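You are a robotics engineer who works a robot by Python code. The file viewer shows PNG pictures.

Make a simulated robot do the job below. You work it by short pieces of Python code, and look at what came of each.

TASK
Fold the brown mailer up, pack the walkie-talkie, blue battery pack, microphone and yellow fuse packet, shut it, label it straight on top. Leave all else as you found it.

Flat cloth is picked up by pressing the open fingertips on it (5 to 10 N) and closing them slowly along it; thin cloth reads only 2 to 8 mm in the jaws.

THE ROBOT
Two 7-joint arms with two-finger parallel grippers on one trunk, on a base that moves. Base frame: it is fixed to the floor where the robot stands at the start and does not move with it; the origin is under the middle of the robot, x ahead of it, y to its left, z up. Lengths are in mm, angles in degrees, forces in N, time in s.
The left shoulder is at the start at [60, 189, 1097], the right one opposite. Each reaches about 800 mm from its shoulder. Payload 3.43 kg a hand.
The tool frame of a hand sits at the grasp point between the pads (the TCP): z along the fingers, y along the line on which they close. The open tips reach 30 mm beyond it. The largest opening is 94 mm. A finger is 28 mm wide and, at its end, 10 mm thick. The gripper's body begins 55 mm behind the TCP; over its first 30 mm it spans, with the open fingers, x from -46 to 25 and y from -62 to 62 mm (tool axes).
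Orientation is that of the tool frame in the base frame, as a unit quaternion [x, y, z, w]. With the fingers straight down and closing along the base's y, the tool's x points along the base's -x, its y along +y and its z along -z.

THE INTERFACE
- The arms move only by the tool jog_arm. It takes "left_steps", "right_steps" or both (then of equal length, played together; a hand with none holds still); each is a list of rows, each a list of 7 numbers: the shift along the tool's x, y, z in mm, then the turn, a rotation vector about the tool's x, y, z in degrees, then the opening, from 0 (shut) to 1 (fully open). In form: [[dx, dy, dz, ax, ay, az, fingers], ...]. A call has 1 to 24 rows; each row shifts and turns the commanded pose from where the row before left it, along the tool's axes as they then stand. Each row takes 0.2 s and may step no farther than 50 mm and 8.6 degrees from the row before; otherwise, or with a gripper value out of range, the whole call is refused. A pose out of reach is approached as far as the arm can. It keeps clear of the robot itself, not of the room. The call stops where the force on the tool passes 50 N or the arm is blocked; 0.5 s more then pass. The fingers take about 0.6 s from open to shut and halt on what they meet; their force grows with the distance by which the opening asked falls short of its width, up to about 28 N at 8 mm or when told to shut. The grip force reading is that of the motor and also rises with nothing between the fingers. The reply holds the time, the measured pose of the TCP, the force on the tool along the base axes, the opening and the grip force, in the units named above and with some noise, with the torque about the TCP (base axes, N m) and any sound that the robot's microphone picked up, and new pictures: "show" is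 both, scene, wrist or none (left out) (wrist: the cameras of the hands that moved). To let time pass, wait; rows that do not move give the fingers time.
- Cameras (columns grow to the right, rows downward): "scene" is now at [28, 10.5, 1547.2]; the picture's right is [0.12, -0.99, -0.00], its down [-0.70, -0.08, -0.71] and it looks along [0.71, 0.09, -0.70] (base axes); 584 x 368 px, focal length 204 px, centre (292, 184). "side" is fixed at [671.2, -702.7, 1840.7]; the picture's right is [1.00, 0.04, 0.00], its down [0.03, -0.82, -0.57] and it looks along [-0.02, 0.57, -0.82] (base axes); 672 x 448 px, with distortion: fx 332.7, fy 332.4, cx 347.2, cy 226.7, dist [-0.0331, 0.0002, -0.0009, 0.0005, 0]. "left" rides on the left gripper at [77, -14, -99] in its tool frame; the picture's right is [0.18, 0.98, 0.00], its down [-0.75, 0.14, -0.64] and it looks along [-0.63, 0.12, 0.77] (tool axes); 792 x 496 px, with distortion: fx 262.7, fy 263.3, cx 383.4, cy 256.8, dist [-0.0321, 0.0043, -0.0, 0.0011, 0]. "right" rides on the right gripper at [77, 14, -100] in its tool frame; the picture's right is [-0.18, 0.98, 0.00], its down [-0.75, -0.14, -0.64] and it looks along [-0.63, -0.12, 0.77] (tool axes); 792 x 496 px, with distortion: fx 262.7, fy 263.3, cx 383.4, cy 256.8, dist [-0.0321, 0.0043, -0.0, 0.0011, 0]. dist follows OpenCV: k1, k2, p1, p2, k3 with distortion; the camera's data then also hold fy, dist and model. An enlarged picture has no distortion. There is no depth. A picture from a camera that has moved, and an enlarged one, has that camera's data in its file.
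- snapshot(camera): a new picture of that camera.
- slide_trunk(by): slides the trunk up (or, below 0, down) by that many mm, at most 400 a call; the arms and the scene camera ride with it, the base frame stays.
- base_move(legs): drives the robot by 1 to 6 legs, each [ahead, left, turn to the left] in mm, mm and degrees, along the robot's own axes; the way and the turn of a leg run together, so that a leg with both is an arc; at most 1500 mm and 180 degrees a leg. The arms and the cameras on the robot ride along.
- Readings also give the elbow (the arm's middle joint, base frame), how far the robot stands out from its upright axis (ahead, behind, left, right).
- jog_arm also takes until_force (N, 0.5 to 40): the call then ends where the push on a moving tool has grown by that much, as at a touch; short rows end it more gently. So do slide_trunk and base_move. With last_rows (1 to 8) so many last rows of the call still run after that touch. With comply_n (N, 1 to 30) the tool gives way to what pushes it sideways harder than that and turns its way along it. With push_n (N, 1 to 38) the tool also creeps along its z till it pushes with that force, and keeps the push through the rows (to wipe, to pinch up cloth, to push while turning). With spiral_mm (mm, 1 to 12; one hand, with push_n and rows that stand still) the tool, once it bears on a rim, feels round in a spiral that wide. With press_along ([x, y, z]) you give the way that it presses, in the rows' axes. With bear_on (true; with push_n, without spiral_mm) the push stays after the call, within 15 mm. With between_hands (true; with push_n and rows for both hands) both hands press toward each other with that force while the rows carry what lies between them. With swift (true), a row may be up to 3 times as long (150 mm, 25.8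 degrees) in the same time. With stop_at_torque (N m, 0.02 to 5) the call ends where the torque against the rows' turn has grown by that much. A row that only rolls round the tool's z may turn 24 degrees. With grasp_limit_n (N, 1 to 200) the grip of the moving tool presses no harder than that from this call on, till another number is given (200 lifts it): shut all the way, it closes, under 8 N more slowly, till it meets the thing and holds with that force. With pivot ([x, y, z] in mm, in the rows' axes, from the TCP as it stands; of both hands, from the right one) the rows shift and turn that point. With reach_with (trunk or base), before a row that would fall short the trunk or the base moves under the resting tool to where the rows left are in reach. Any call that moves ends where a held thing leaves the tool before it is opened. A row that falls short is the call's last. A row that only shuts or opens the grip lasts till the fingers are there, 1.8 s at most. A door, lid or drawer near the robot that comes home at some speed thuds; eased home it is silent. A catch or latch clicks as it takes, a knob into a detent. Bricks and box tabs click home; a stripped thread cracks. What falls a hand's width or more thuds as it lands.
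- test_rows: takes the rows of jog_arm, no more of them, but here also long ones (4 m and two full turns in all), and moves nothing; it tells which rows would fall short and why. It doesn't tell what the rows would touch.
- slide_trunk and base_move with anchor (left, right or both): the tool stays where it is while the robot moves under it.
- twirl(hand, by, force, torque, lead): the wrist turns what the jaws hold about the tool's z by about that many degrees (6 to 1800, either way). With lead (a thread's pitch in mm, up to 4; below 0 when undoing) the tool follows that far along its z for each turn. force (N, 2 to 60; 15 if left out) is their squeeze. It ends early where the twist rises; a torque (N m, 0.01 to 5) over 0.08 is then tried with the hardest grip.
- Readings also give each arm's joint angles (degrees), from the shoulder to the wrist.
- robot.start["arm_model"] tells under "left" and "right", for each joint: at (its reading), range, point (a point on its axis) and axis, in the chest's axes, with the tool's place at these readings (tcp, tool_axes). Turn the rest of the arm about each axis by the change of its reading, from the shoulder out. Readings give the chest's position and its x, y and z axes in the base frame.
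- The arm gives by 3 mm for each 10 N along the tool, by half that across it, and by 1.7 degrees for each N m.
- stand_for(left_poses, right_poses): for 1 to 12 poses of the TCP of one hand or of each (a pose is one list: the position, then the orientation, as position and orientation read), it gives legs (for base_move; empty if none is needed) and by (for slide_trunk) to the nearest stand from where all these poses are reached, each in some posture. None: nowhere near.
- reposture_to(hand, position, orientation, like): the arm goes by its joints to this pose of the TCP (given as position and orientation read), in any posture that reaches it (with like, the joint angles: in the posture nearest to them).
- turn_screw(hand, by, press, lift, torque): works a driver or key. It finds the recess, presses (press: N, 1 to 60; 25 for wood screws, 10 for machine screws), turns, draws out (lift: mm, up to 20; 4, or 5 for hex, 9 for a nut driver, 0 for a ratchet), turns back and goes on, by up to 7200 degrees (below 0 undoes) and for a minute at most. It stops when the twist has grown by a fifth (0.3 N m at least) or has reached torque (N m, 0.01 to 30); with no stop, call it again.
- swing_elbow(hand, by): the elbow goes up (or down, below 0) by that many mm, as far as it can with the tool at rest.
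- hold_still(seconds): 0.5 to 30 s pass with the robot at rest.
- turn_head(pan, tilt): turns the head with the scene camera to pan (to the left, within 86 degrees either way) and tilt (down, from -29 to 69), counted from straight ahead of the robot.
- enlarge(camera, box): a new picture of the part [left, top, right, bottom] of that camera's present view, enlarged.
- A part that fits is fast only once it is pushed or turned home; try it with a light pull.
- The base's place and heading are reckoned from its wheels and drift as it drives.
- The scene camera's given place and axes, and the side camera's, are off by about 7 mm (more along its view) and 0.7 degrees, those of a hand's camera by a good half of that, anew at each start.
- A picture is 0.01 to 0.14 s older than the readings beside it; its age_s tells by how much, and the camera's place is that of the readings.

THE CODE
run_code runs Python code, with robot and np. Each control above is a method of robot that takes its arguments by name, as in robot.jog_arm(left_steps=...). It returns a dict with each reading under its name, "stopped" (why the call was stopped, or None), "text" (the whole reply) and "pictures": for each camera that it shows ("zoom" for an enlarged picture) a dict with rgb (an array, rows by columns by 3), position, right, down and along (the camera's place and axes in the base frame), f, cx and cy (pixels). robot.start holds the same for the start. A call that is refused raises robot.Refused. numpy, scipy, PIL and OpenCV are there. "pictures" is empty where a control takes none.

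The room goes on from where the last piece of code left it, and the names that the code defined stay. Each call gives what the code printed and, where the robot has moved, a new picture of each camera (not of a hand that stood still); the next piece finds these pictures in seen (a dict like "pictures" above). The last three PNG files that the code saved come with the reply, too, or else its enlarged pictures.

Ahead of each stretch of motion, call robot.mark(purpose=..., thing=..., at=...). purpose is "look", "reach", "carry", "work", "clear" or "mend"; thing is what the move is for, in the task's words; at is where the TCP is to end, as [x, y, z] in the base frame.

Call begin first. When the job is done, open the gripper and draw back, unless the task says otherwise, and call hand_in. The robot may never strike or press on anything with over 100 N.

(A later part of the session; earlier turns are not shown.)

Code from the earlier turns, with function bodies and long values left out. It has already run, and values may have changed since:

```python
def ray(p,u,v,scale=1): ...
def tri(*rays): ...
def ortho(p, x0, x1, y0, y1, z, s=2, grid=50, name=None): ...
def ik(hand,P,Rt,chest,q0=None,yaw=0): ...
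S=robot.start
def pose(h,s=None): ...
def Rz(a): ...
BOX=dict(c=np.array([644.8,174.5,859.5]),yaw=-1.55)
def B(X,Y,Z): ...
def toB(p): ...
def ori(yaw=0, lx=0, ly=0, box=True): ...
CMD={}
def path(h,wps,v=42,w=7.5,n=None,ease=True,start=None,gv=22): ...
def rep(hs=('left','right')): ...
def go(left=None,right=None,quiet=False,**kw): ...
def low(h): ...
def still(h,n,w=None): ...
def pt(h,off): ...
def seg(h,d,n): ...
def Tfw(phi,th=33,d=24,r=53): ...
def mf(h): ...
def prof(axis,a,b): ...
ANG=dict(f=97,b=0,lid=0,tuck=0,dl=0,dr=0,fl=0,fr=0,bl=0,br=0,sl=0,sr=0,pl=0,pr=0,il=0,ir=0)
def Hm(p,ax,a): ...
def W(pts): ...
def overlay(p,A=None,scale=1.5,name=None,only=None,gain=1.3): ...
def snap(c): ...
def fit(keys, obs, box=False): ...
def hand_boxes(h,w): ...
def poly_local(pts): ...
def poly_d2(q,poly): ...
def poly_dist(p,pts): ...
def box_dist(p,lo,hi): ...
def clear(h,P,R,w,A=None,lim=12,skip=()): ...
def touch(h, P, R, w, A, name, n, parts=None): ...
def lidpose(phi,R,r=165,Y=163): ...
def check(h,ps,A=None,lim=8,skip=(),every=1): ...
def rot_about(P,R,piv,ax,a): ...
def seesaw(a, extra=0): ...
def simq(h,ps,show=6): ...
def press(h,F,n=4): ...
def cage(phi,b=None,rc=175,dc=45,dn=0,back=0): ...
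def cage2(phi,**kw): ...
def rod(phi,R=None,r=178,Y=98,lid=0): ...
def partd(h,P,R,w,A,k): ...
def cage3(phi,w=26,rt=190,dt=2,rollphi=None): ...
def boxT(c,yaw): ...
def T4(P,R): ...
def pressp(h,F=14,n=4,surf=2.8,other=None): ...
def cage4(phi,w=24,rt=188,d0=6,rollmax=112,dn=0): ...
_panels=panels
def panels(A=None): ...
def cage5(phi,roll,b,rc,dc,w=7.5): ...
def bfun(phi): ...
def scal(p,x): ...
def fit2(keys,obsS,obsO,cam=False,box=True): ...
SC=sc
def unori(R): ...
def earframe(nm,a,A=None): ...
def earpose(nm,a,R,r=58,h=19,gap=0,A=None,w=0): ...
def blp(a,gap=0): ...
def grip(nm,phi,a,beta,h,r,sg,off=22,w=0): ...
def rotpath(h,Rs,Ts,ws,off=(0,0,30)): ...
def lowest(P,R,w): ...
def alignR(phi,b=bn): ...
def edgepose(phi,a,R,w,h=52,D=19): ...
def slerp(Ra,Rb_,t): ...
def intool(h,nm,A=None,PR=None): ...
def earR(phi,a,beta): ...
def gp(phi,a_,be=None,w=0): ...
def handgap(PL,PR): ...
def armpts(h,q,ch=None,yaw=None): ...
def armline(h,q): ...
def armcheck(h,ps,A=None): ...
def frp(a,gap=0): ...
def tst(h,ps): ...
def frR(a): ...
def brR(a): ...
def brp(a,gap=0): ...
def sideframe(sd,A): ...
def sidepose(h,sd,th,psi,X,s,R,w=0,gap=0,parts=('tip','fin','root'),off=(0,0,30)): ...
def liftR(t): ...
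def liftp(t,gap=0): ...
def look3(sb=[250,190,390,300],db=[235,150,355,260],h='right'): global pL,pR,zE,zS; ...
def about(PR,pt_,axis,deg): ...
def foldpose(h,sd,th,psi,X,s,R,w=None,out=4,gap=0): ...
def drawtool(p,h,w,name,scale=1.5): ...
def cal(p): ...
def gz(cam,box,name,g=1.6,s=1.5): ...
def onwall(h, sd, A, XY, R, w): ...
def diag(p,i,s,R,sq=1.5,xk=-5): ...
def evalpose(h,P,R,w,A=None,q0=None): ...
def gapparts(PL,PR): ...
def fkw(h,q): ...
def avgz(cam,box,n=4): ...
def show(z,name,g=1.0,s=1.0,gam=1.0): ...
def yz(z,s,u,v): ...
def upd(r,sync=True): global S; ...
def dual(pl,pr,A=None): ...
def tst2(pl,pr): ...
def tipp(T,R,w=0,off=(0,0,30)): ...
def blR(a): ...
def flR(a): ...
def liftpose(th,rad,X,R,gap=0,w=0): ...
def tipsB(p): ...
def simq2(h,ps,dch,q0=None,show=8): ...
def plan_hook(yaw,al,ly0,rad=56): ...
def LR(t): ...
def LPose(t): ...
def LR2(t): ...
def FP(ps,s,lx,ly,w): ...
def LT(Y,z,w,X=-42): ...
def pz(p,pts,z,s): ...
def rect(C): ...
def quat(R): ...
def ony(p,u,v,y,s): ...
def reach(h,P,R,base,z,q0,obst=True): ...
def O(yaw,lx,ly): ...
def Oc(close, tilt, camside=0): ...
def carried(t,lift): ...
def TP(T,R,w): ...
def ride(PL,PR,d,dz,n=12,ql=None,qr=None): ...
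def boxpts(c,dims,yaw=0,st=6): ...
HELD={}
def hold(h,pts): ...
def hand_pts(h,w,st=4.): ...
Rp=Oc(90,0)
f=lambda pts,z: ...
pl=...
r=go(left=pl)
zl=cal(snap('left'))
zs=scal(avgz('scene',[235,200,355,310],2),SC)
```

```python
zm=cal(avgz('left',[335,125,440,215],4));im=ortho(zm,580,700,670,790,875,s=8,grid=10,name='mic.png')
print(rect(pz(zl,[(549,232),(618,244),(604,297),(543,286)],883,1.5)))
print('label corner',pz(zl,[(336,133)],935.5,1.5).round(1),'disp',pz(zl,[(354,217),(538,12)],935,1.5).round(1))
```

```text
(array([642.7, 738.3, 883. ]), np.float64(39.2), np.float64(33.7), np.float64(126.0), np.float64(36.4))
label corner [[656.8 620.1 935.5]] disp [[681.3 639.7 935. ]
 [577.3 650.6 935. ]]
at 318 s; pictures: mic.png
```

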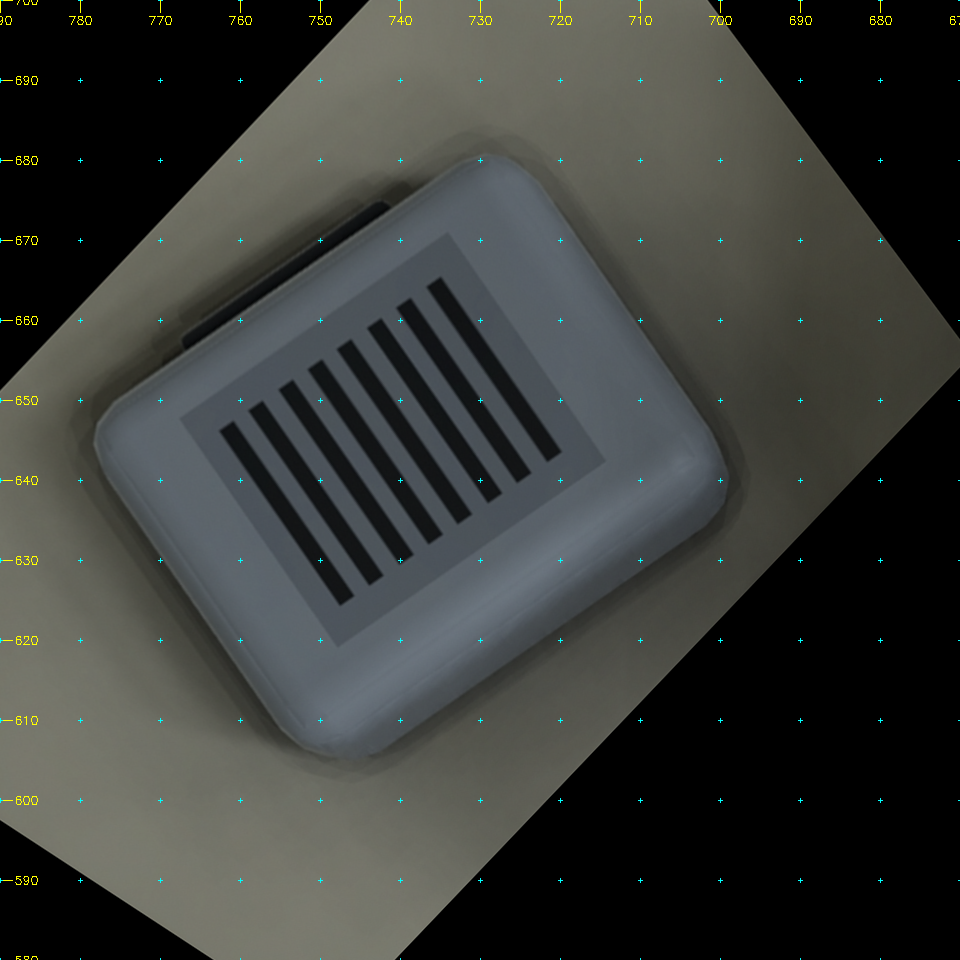

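```python
Rm=Oc(125.5,0)
pl=path('left',[TP((641,736.5,925),Rm,88),TP((641,738,864.5),Rm,88)],v=32);check('left',pl,lim=45);simq('left',pl,show=3)
r=go(left=pl);print(low('left'))
zl=cal(snap('left'));show(zl,'zl.png',1.6,1.5)
```

```text
left 6 rows; near: {'disp': (31.0, 'tip-', 1), 'table': (4.5, 'tip+', 5)}
    0 [ 55  63  12  65   0  40 -20   0]
    2 [ 55  73  10  56   0  41 -20   0]
    5 [ 55  85   8  47   0  41 -20   0]
    max step [0.1 5.7 1.4 5.  0.  0.7 0.1] max err 0.0
left tcp [642.3 738.3 893.3] tipsB [-25.  553.6   3.5] err [ 1.3  0.3 -1.2] [-0.2 -0.1  0. ] F [-0.4, 0.2, -0.3] T [-0.03, -0.03, -0.03] w 88.4 g 0.0 q [ 55  84   8  47   0  40 -20]
t 320.1 stopped: None {"left joints allow a turn about the tool's z of": [150.0, -190.0], 'stops so far': '2, the hardest at 67 N'}
863.0766174038083
at 320 s; pictures: scene, left, side, zl.png
```

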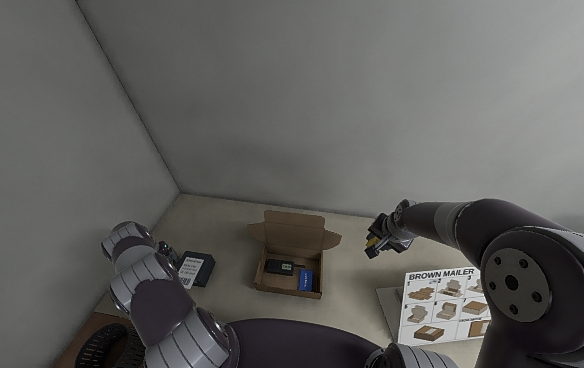

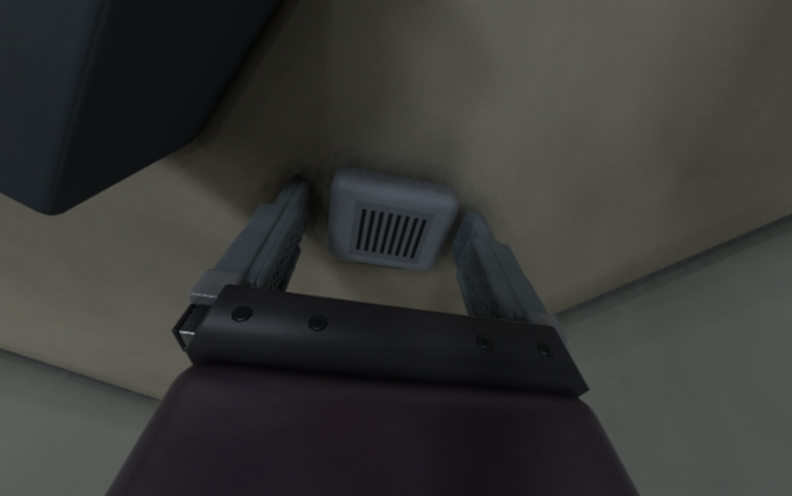

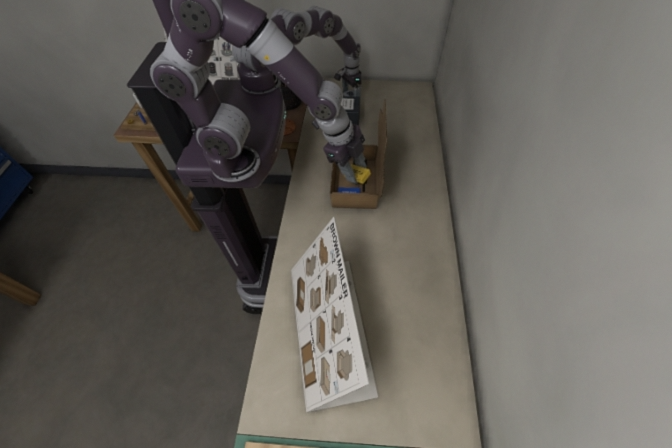

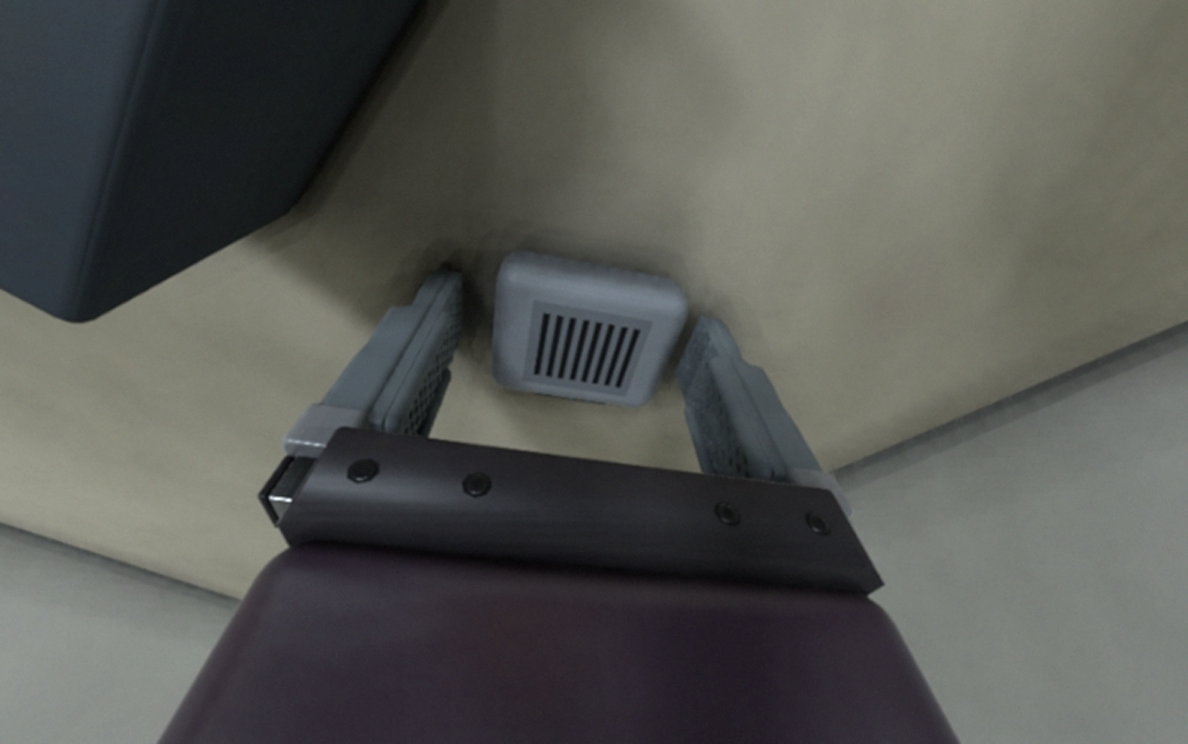

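```python
r=go(left=still('left',1,52))
zl=cal(snap('left'));show(zl,'zl.png',1.6,1.5)
P,R=pose('left');print(P)
g=pz(zl,[(534,301),(652,321),(627,393),(524,379)],884,1.5)
hold('left',boxpts((P[0]+1,P[1]+0.7,872.5),(66,55,25),125.5))
Rp=Oc(90,0)
wps=[TP((641,738,950),Rm,52),TP((638,700,995),Rm,52),TP(B(-34,330,150),slerp(Rm,Rp,0.5),52),TP(B(-38,100,130),Rp,52),TP(B(-39,58,95),Rp,52),TP(B(-39,57,42),Rp,52)]
pl=path('left',wps,v=44);check('left',[(a,b,66) for a,b,c in pl[1:]],lim=40);simq('left',pl,show=10);armcheck('left',pl);print(tst('left',pl))
```

```text
left tcp [642.3 738.2 893.2] tipsB [-25.  553.4   3.4] err [ 1.3  0.2 -1.3] [-0.4  0.   0. ] F [-0.5, 0.2, 1.8] T [-0.01, -0.05, 0.0] w 65.2 g 28.5 q [ 55  84   8  47   0  40 -20]
t 320.6 stopped: None {'left_mean force': [-0.23, 0.66, 0.18], 'right_mean force': [-0.27, 0.14, -0.36], "left joints allow a turn about the tool's z of": [150.0, -190.0], 'stops so far': '2, the hardest at 67 N'}
[642.3 738.2 893.2]
left 16 rows; near: {'sl': (22.9, 'fin+', 14), 'pl': (15.4, 'fin+', 14), 'il': (15.4, 'fin+', 14), 'f': (15.6, 'held', 15), 'fl': (20.3, 'fin+', 15), 'bl': (36.0, 'fin+', 15), 'base': (35.7, 'held', 15), 'table': (38.3, 'held', 15)}
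    0 [ 55  81   9  50   0  40 -20   0]
    2 [ 55  66  11  61   0  41 -19   0]
    4 [ 50  49  18  80   0  33 -18   0]
    5 [ 47  43  21  88   0  27 -19   0]
    7 [ 37  34  27 101   0  18 -18   0]
    9 [ 25  29  31 110   0  11 -13   0]
    11 [  9  27  34 114   0   5  -4   0]
    12 [  1  27  35 114   0   4   2   0]
    14 [-14  35  36 109   1   1  13   0]
    16 [-14  45  38 102   0  -4  14   0]
    max step [8.7 9.9 3.8 9.9 0.8 5.7 5.8] max err 0.0
  arm to sign, lid, other arm; hand gap [373.  79. 220. 218.] [16 16 16 14]
every row is in reach
at 321 s; pictures: scene, left, side, zl.png
```

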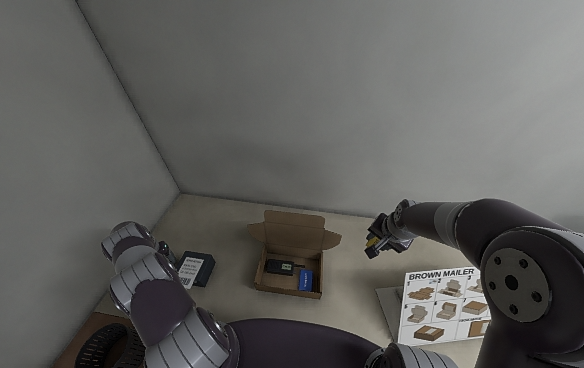

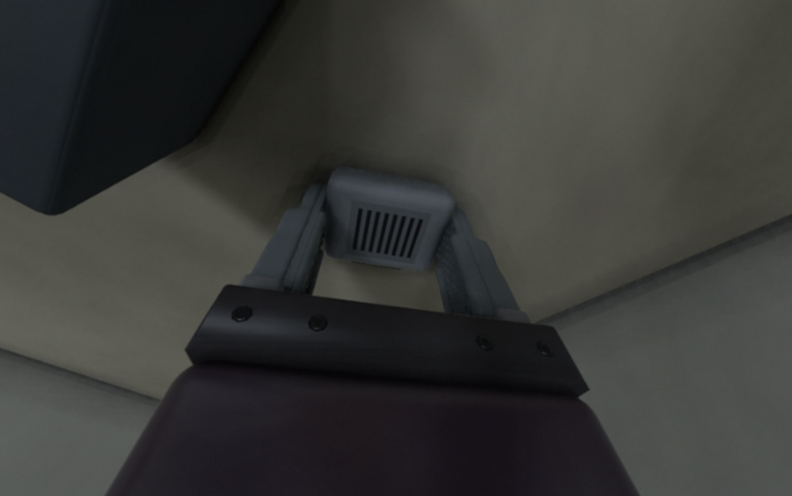

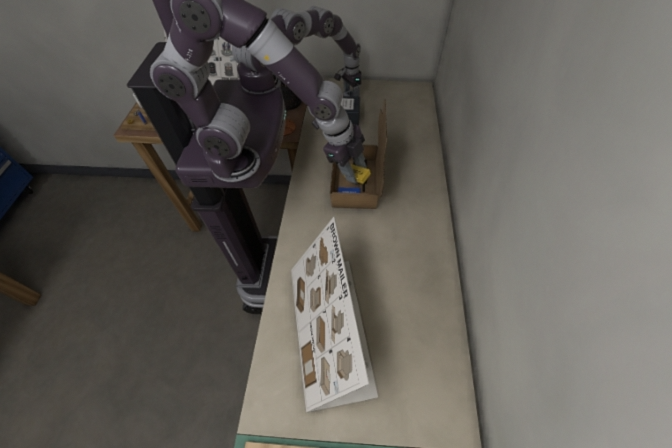

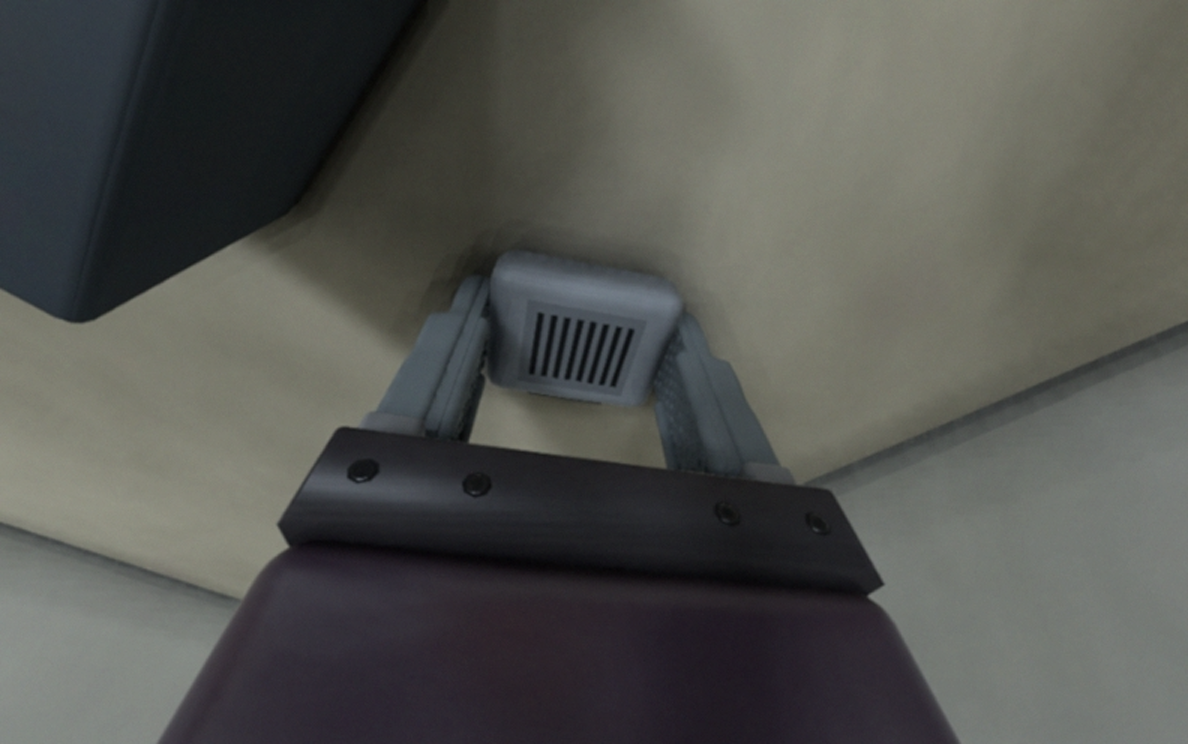

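```python
robot.mark(purpose='carry',thing='microphone',at=TP(B(-38,57,7),Rp,52)[0].round().tolist())
wps[-2]=TP(B(-37,59,95),Rp,52);wps[-1]=TP(B(-37,59,42),Rp,52)
r=go(left=path('left',wps,v=44))
zl=cal(snap('left'));overlay(zl,name='zl.png',scale=1.6,gain=2.2)
```

```text
left tcp [633.3 243.  930.6] tipsB [-34.   58.5  40.8] err [ 3.  -0.6 -1.2] [0.1 0.  0. ] F [-0.1, 0.4, -1.7] T [-0.03, 0.05, -0.01] w 65.2 g 27.8 q [-14  42  41  99   1  -2  13]
t 325.0 stopped: None {"left joints allow a turn about the tool's z of": [350.0, -320.0], 'stops so far': '2, the hardest at 67 N'}
at 325 s; pictures: scene, left, side, zl.png
```

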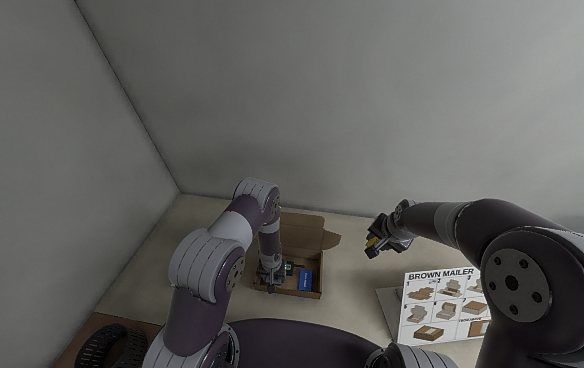

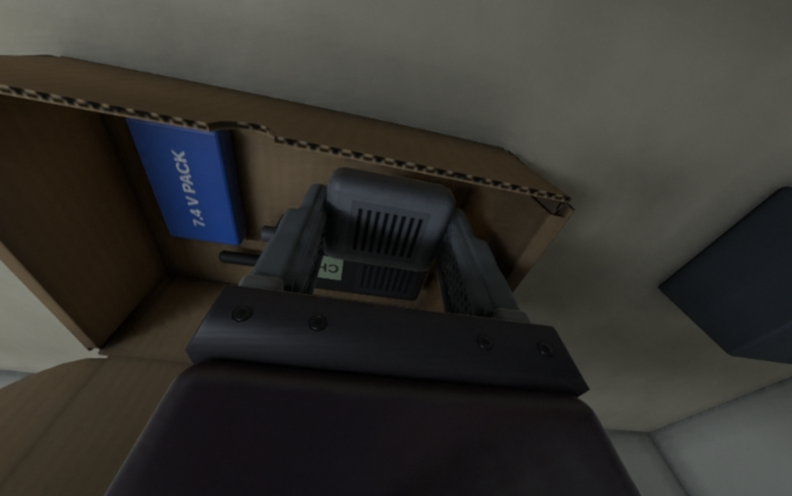

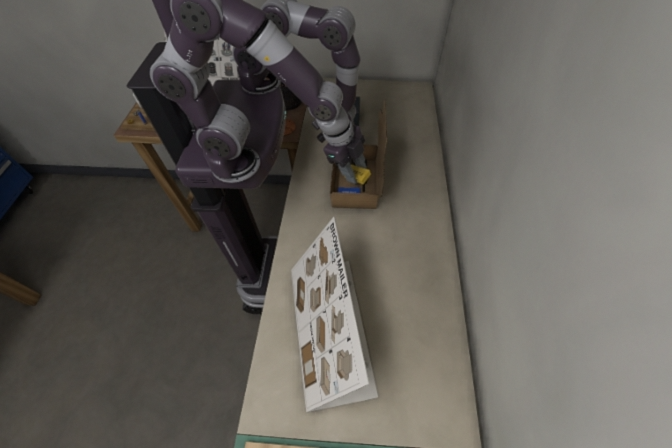

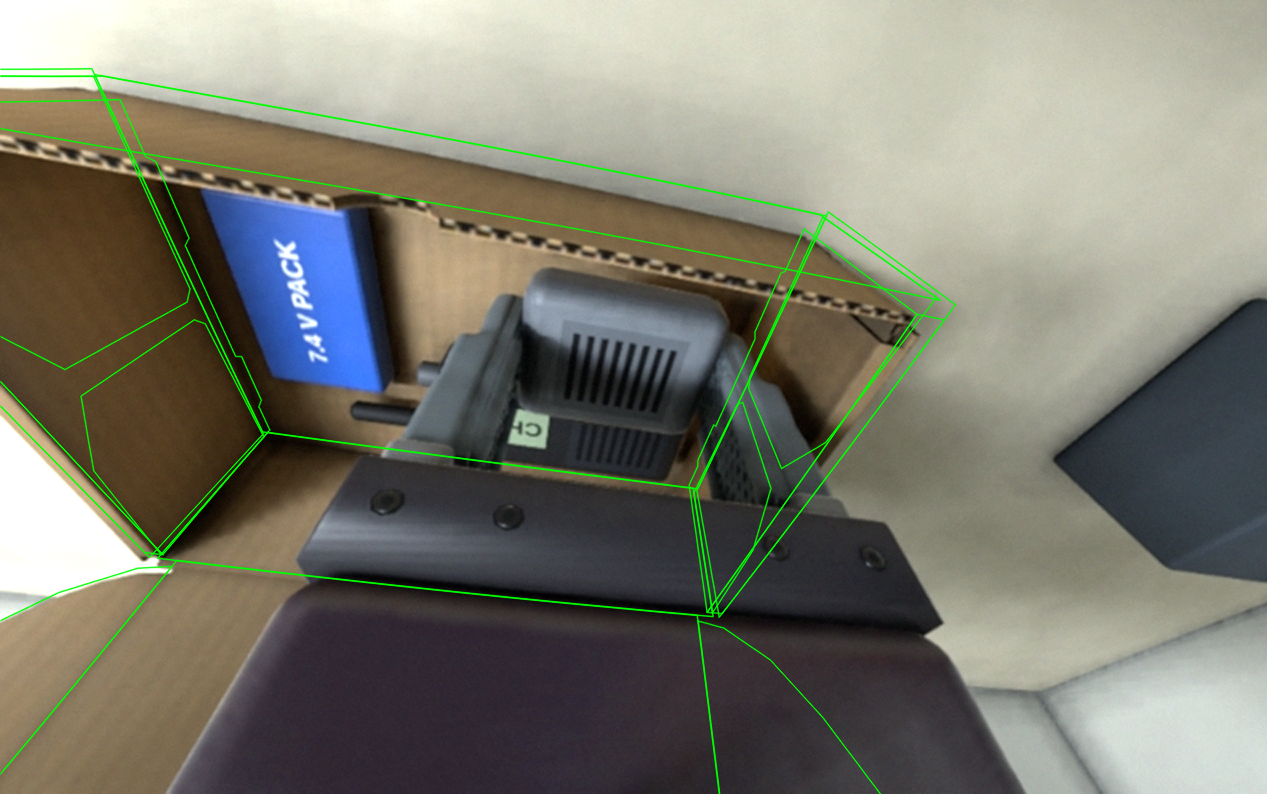

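```python
print('cam',toB(zl['position']))
print('front bottom',f([(90,89),(450,152),(803,234)],1))
for z in(77,80):print(z,'front top',f([(10,145),(330,203),(445,224),(912,322)],z),'left top inner',f([(880,344),(812,445)],z),'outer',f([(919,334),(822,472)],z))
print('mic',f([(535,268),(726,308)],40.8-3.4+12),f([(520,405),(690,432)],40.8-3.4+22),'grille',f([(562,320),(690,340),(674,420),(556,402)],40.8-3.4+24))
print('walkie far top',f([(510,463),(667,481)],27),'screen',f([(520,410),(549,414),(547,447)],27),'knob',f([(418,372)],15))
print('battery',f([(271,377),(376,391),(352,215)],20))
```

```text
cam [-111.5   42.5  171.5]
front bottom [[-76.8, -132.8], [-77.3, -12.1], [-73.4, 123.2]]
77 front top [[-79.5, -77.0], [-78.7, -13.8], [-78.4, 10.4], [-75.7, 123.9]] left top inner [[-68.4, 119.6], [-31.2, 119.5]] outer [[-73.0, 127.8], [-20.1, 128.8]]
80 front top [[-80.5, -73.2], [-79.7, -12.0], [-79.5, 11.4], [-76.9, 121.3]] left top inner [[-69.8, 117.1], [-33.7, 117.0]] outer [[-74.3, 125.1], [-23.0, 126.1]]
mic [[-60.5, 26.7], [-58.6, 86.8]] [[-15.4, 25.8], [-14.1, 87.1]] grille [[-51.5, 37.0], [-51.9, 75.4], [-20.3, 79.2], [-20.7, 38.1]]
walkie far top [[51.4, 17.4], [49.7, 98.4]] screen [[15.3, 21.1], [15.3, 34.2], [36.5, 34.9]] knob [[11.8, -27.7]]
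battery [[23.0, -93.2], [22.4, -46.2], [-56.1, -40.9]]
at 325 s; pictures: none, as the robot has not moved
```

```python
r=go(left=path('left',[(CMD['left'][0]+[-2,3.5,-20],Rp,52),(CMD['left'][0]+[-2,3.5,-34],Rp,52)],v=12,ease=False))
if not r['stopped'] and abs(S['left_contact_force'][2])<15:
    robot.mark(purpose='clear',thing='microphone',at=(CMD['left'][0]+[0,0,100]).round().tolist())
    r=go(left=still('left',1,72));HELD['left']=None
zl=cal(snap('left'));show(zl,'zl.png',2.2,1.6)
```

```text
left tcp [630.5 245.6 895.9] tipsB [-36.8  61.1   6.1] err [ 2.2 -1.5 -1.9] [0.1 0.  0.1] F [0.7, 0.0, -1.3] T [0.03, -0.01, -0.02] w 65.2 g 27.9 q [-13  49  42  94   0  -5  13]
t 326.0 stopped: None {"left joints allow a turn about the tool's z of": [340.0, -320.0], 'stops so far': '2, the hardest at 67 N'}
left tcp [629.1 246.5 897. ] tipsB [-38.2  62.    7.2] err [ 0.8 -0.6 -0.8] [0.1 0.  0. ] F [-0.5, 0.8, -0.4] T [-0.02, -0.02, 0.04] w 72.2 g 0.2 q [-13  49  42  94   0  -5  13]
t 326.6 stopped: None {'left_mean force': [0.02, -0.02, -0.29], 'right_mean force': [0.08, 0.08, -0.42], "left joints allow a turn about the tool's z of": [340.0, -320.0], 'stops so far': '2, the hardest at 67 N'}
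at 327 s; pictures: scene, left, side, zl.png
```

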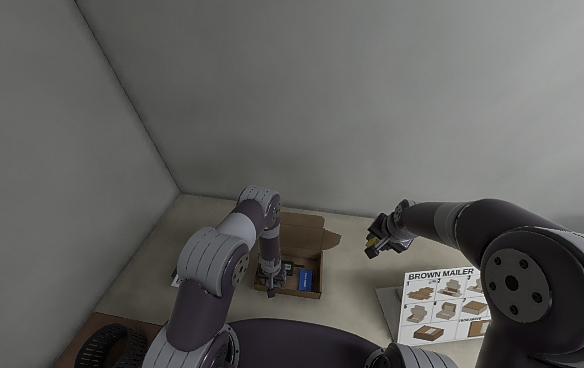

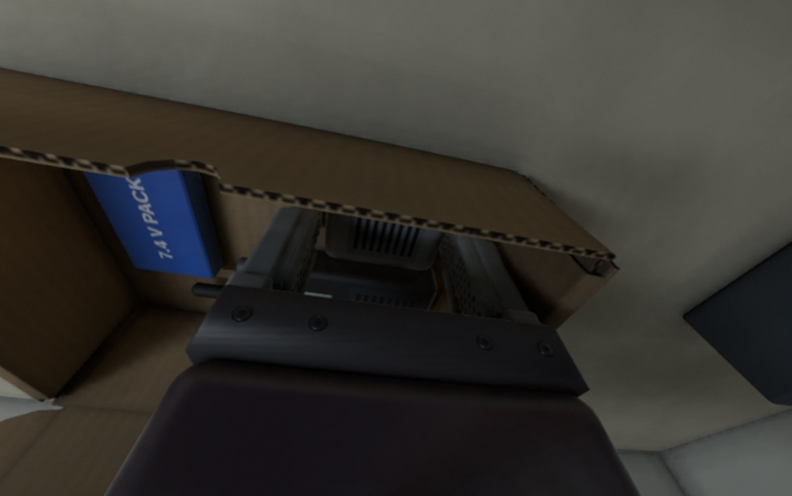

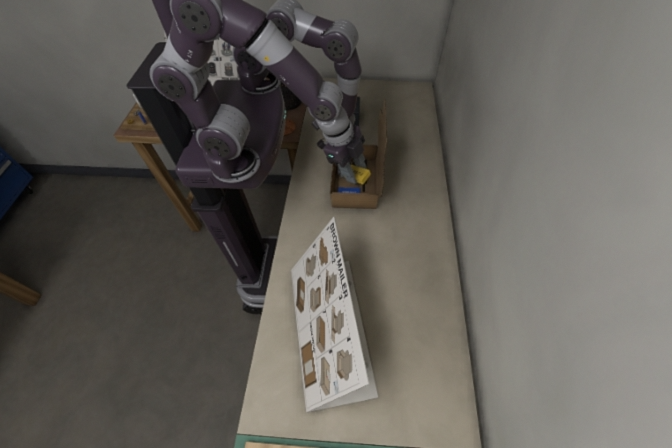

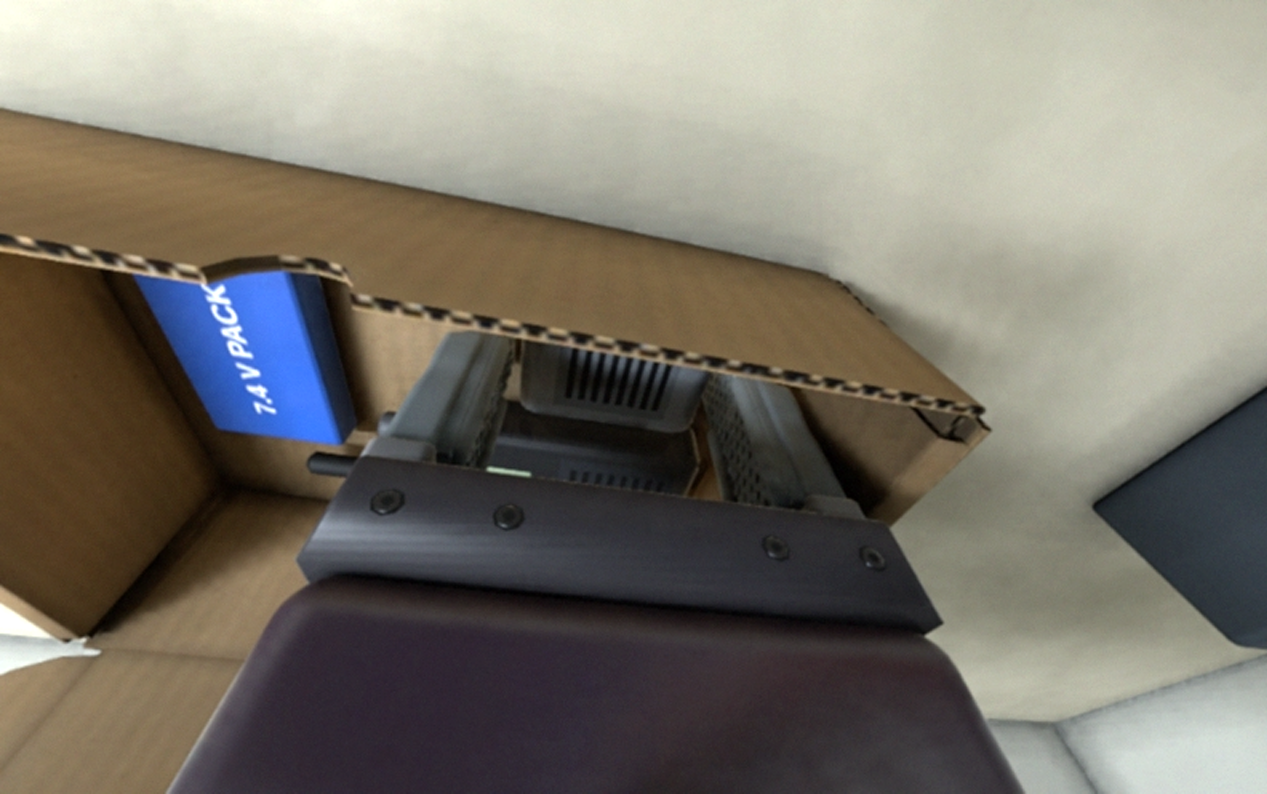

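```python
PN=_panels({**ANG,'b':90,'lid':0,'dl':0,'dr':0,'tuck':0})
for k in('lid','tuck','dl','dr','f','il'): print(k,PN[k].round(1).tolist())
zr=cal(avgz('right',[420,0,720,130],4));overlay(zr,name='zr.png',scale=1.6)
zd=cal(avgz('side',[320,95,410,215],4));overlay(zd,name='zd.png',scale=2)
show(zs,'zs.png',1.5,2)
```

```text
lid [[81.5, -117.7, 79.7], [81.5, 117.7, 79.7], [81.5, 117.7, 239.4], [81.5, -117.7, 239.4]]
tuck [[81.5, -112.5, 239.4], [81.5, 112.5, 239.4], [81.5, 112.5, 291.9], [81.5, 107.0, 305.9], [81.5, 93.0, 311.9], [81.5, -93.0, 311.9], [81.5, -107.0, 305.9], [81.5, -112.5, 291.9]]
dl [[81.5, 117.7, 82.4], [81.5, 130.0, 84.9], [81.5, 150.0, 97.9], [81.5, 168.0, 119.9], [81.5, 186.8, 150.9], [81.5, 186.8, 208.9], [81.5, 117.7, 232.9]]
dr [[81.5, -117.7, 82.4], [81.5, -130.0, 84.9], [81.5, -150.0, 97.9], [81.5, -168.0, 119.9], [81.5, -186.8, 150.9], [81.5, -186.8, 208.9], [81.5, -117.7, 232.9]]
f [[-81.5, -125.7, 1.4], [-81.5, 125.7, 1.4], [-82.8, 125.7, 78.4], [-82.8, -125.7, 78.4]]
il [[-79.0, 121.1, 80.0], [79.0, 121.1, 80.0], [76.0, 121.1, 4.1], [59.0, 121.1, 4.1], [57.0, 121.1, 1.0], [29.0, 121.1, 1.0], [27.0, 121.1, 4.1], [-27.0, 121.1, 4.1], [-29.0, 121.1, 1.0], [-57.0, 121.1, 1.0], [-59.0, 121.1, 4.1], [-76.0, 121.1, 4.1]]
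at 327 s; pictures: zr.png, zd.png, zs.png
```

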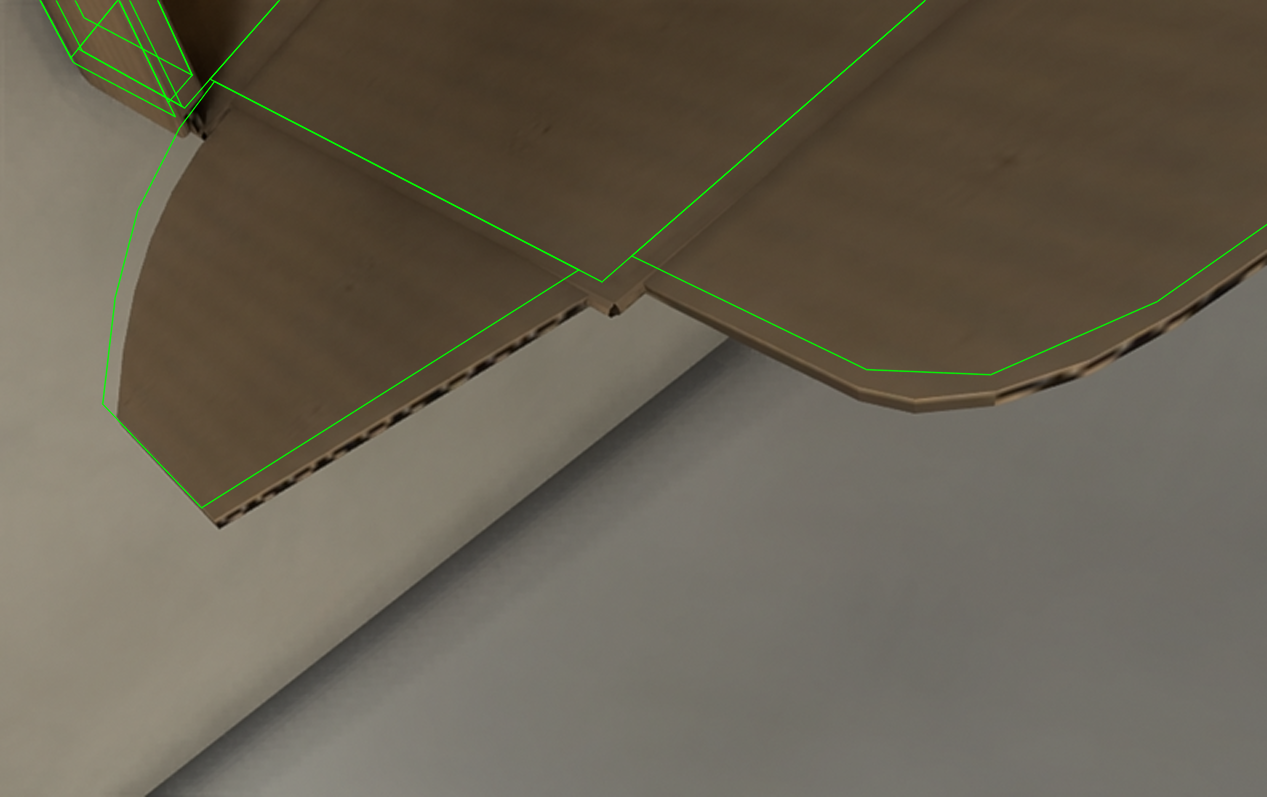

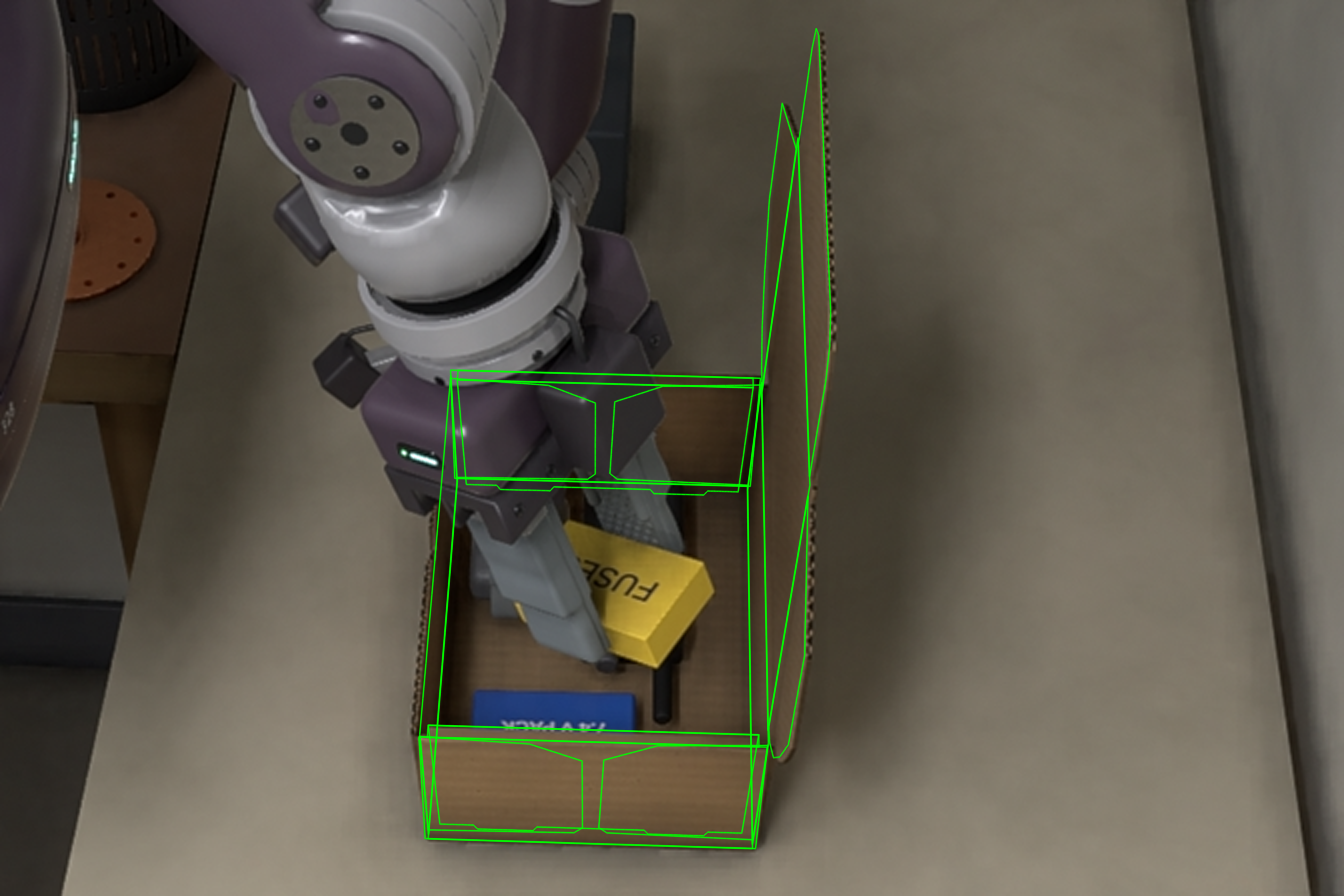

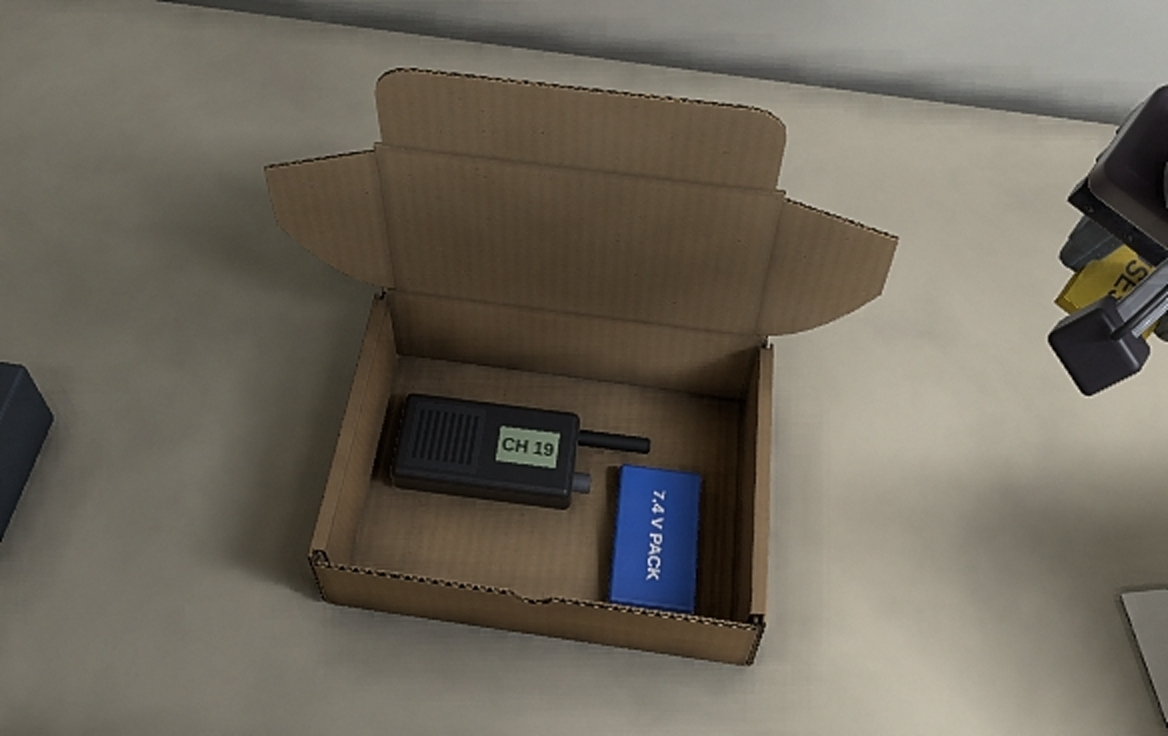

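```python
obs={'lidTR':((612,312),(783,191),(812,484)),'flapTop':((219,524),(898,238),(809,660)),'flapLow':((117,416),(881,294),None),'backTR':((203,135),(767,343),(768,741)),'hingeJ':((240,97),(758,334),None),'sideTR':((183,134),(773,348),None)}
for k,(a,b,c) in obs.items():
    rs=[ray(zr,*a,1.6),ray(zs,*b,2)]
    X,e=tri(*rs);s=f"{k} R+scene {toB(X).round(1)} {e}"
    if c: X,e=tri(*rs,ray(zd,*c,2));s+=f"  all {toB(X).round(1)} {e}"
    print(s)
# points on the lid plane
def onplane(p,u,v,s,p0,n):
    o,d=ray(p,u,v,s);return o+d*((np.array(p0)-o)@n)/(d@n)
for X0 in(85,88):
  p0=B(X0,0,80);n=np.array([np.cos(np.radians(2)),0,-np.sin(np.radians(2))])
  print(X0,'scene',[toB(onplane(zs,u,v,2,p0,n)).round(1).tolist() for u,v in[(375,143),(783,191),(265,168),(277,224),(898,238),(881,294),(393,289),(758,334),(410,69),(750,104),(386,146),(775,192)]])
  print(X0,'right',[toB(onplane(zr,u,v,1.6,p0,n)).round(1).tolist() for u,v in[(612,312),(219,524),(117,416),(240,97),(648,285),(586,299),(203,142),(960,0)]])
```

```text
lidTR R+scene [  97.5 -115.4  235.9] [1.6, 1.6]  all [  92.5 -116.6  240.3] [2.8, 2.3, 2.5]
flapTop R+scene [  94.4 -184.9  206.7] [1.8, 1.8]  all [  92.6 -185.5  207. ] [3.0, 1.4, 3.0]
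flapLow R+scene [  92.5 -185.2  146.6] [1.4, 1.4]
backTR R+scene [  90.5 -124.6   77.4] [3.0, 3.0]  all [  86.1 -125.5   82.8] [4.5, 2.1, 3.1]
hingeJ R+scene [  85.2 -117.2   93.6] [1.2, 1.2]
sideTR R+scene [  87.1 -128.5   76.9] [2.3, 2.3]
85 scene [[90.8, 117.3, 245.0], [90.7, -114.0, 243.1], [89.5, 186.3, 208.6], [87.5, 186.3, 151.0], [89.6, -183.1, 211.1], [87.5, -183.8, 152.2], [85.4, 117.1, 91.8], [85.4, -117.6, 90.8], [93.2, 93.0, 313.7], [93.2, -87.7, 315.1], [90.7, 111.0, 243.4], [90.6, -109.7, 241.4]]
85 right [[90.8, -120.1, 245.5], [89.7, -186.3, 215.4], [87.7, -186.2, 157.2], [85.5, -117.4, 95.4], [90.8, -114.4, 246.2], [90.5, -120.3, 238.5], [85.6, -129.4, 96.8], [90.7, -65.1, 243.0]]
88 scene [[93.6, 118.3, 240.8], [93.5, -114.5, 238.9], [92.3, 187.7, 204.1], [90.3, 187.7, 146.1], [92.4, -184.1, 206.7], [90.4, -184.8, 147.4], [88.2, 118.1, 86.6], [88.2, -118.1, 85.6], [96.0, 93.9, 309.9], [96.1, -88.0, 311.3], [93.6, 112.0, 239.2], [93.5, -110.2, 237.1]]
88 right [[93.7, -118.6, 242.3], [92.6, -185.9, 211.8], [90.5, -185.7, 152.6], [88.3, -115.9, 89.8], [93.7, -112.8, 243.1], [93.4, -118.7, 235.2], [88.4, -128.0, 91.1], [93.6, -62.7, 239.8]]
at 327 s; pictures: none, as the robot has not moved
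```

```python
BOX['c']=np.array([670.3,183.6,859.8]);BOX['yaw']=-0.6
ANG.update(lid=-0.5,dl=0,dr=0,tuck=0,f=88.5)
HH=np.array([83.55,0,79.7]);Yh=np.array([0,1.,0])
def lidf(e):
    e=np.radians(e);return np.array([-np.cos(e),0,np.sin(e)]),np.array([-np.sin(e),0,-np.cos(e)])
def flapf(s,e,ph):
    ur,ud=lidf(e);p=np.radians(ph);return HH+s*117.7*Yh,ur,np.cos(p)*s*Yh+np.sin(p)*ud,-np.cos(p)*ud+np.sin(p)*s*Yh
def tuckf(e,ph):
    ur,ud=lidf(e);p=np.radians(ph);return HH+159.7*ur,np.cos(p)*ur+np.sin(p)*ud,-np.cos(p)*ud+np.sin(p)*ur
def AA(e,dl=0,dr=0,t=0): return dict(lid=180-e-ANG['b'],dl=dl,dr=dr,tuck=t)
def fromB(Pb,Rb,w): return (B(*Pb),Rz(BOX['yaw'])@Rb,w)
def tipverts(w,side=0):
    ys={0:(-w/2-10,w/2+10),1:(w/2,w/2+10),-1:(-w/2-10,-w/2)}[side]
    return np.array([(x,y,30) for x in(-14,14) for y in ys])
def contact(c,n,Rb,w,side=0,ref=None):
    # TCP (box frame) so that the tip bears on the plane through c (normal n); 'ref' tool point is kept over c
    V=tipverts(w,side)@Rb.T;ref=V[np.argmin(V@n)] if ref is None else Rb@np.array(ref,float)
    P=c-ref;return P+n*(1.4-((P+V-c)@n).min())
def Rpinch(s,e,ph,al):
    o,ur,a,n=flapf(s,e,ph);al=np.radians(al);z=-(np.cos(al)*ur+np.sin(al)*a);x=np.cos(al)*a-np.sin(al)*ur
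    return np.stack([x,np.cross(z,x),z],1)
def pinch(s,e,ph,al,r,d,w,off=0):
    o,ur,a,n=flapf(s,e,ph);R=Rpinch(s,e,ph,al);return fromB(o+r*ur+d*a+off*n-30*R[:,2],R,w)
def seqq(h,ps,q0,chz,base=None):
    base=base or (286.1,121.4,0.2);ch=np.array([base[0]+2,base[1]+1,chz]);q=np.array(q0,float);out=[]
    for P,R,w in ps:
        q,e=ik(h,P,R,ch,q,yaw=base[2]);out.append(np.r_[q,e])
    return np.array(out)
for chz in(1303,1403):
  print('chest',chz)
  for s,h,q0 in((1,'left',[0,30,20,90,0,20,-90]),(-1,'right',[0,30,20,90,0,20,90])):
    ps=[pinch(s,92,0,35,112,52,2),pinch(s,84,45,35,112,52,2)]
    Rb=ori(-90*s,-15,35*s,box=False)
    for e,ph in((84,102),(60,102),(35,100)):
        o,ur,a,n=flapf(s,e,ph);side=1 if (Rb[:,1][0]>0) else -1
        ps.append(fromB(contact(o+118*ur+42*a,n,Rb,44,side),Rb,44))
    print(h);print(seqq(h,ps,q0,chz).round().astype(int))
  Rb=ori(-90,-22,8,box=False);ps=[]
  for ph in(0,45,90,112):
      o,a,n=tuckf(92,ph);ps.append(fromB(contact(o+55*a+0*Yh,n,Rb,0),Rb,0))
  print('tuck');print(seqq('left',ps,[0,30,20,90,0,20,-90],chz).round().astype(int))
```

```text
chest 1303
left
[[  22   61  -12  100   39   54 -142    4]
 [  26   13   54  103  101   36 -171    0]
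 [  24    3   73   86   67   42 -171    0]
 [  28   -9   94   76   64   42 -171    3]
 [  29    3   94   69   62   41 -171   19]]
right
[[   8   43   16   93 -129  -47   41    0]
 [   0   12   52  113  -41  -37   -4    0]
 [  -1   17   48  111  -68  -36  -14    0]
 [  -1   16   59  110  -58  -40  -27    0]
 [   0   23   66  103  -53  -44  -35    0]]
tuck
[[-14  13  23 107   9  14 -84   0]
 [-21   9  26 113  -2   9 -67   0]
 [-22   4  42 108 -12   4 -56   0]
 [-22   2  50 102 -15   3 -52   0]]
chest 1403
left
[[  22   60   24   68   40   53 -145    0]
 [  26   17   85   68  101   36 -171    0]
 [  24   15   94   53   67   41 -171    4]
 [  26   21   94   52   63   40 -171   23]
 [  28   34   94   41   61   40 -171   31]]
right
[[   8   58   18   85 -122  -42   32    0]
 [   0   40   47  106  -32  -49  -17    0]
 [  -1   42   44  103  -54  -42  -33    0]
 [  -1   46   51  101  -47  -48  -42    0]
 [   0   55   54   93  -45  -51  -46    0]]
tuck
[[-14  11  55  86  24   6 -99   0]
 [-21   8  56  93  27  -1 -96   0]
 [-22   2  75  81  25  -2 -92   0]
 [-22   3  82  73  24  -2 -91   0]]
at 327 s; pictures: none, as the robot has not moved
```

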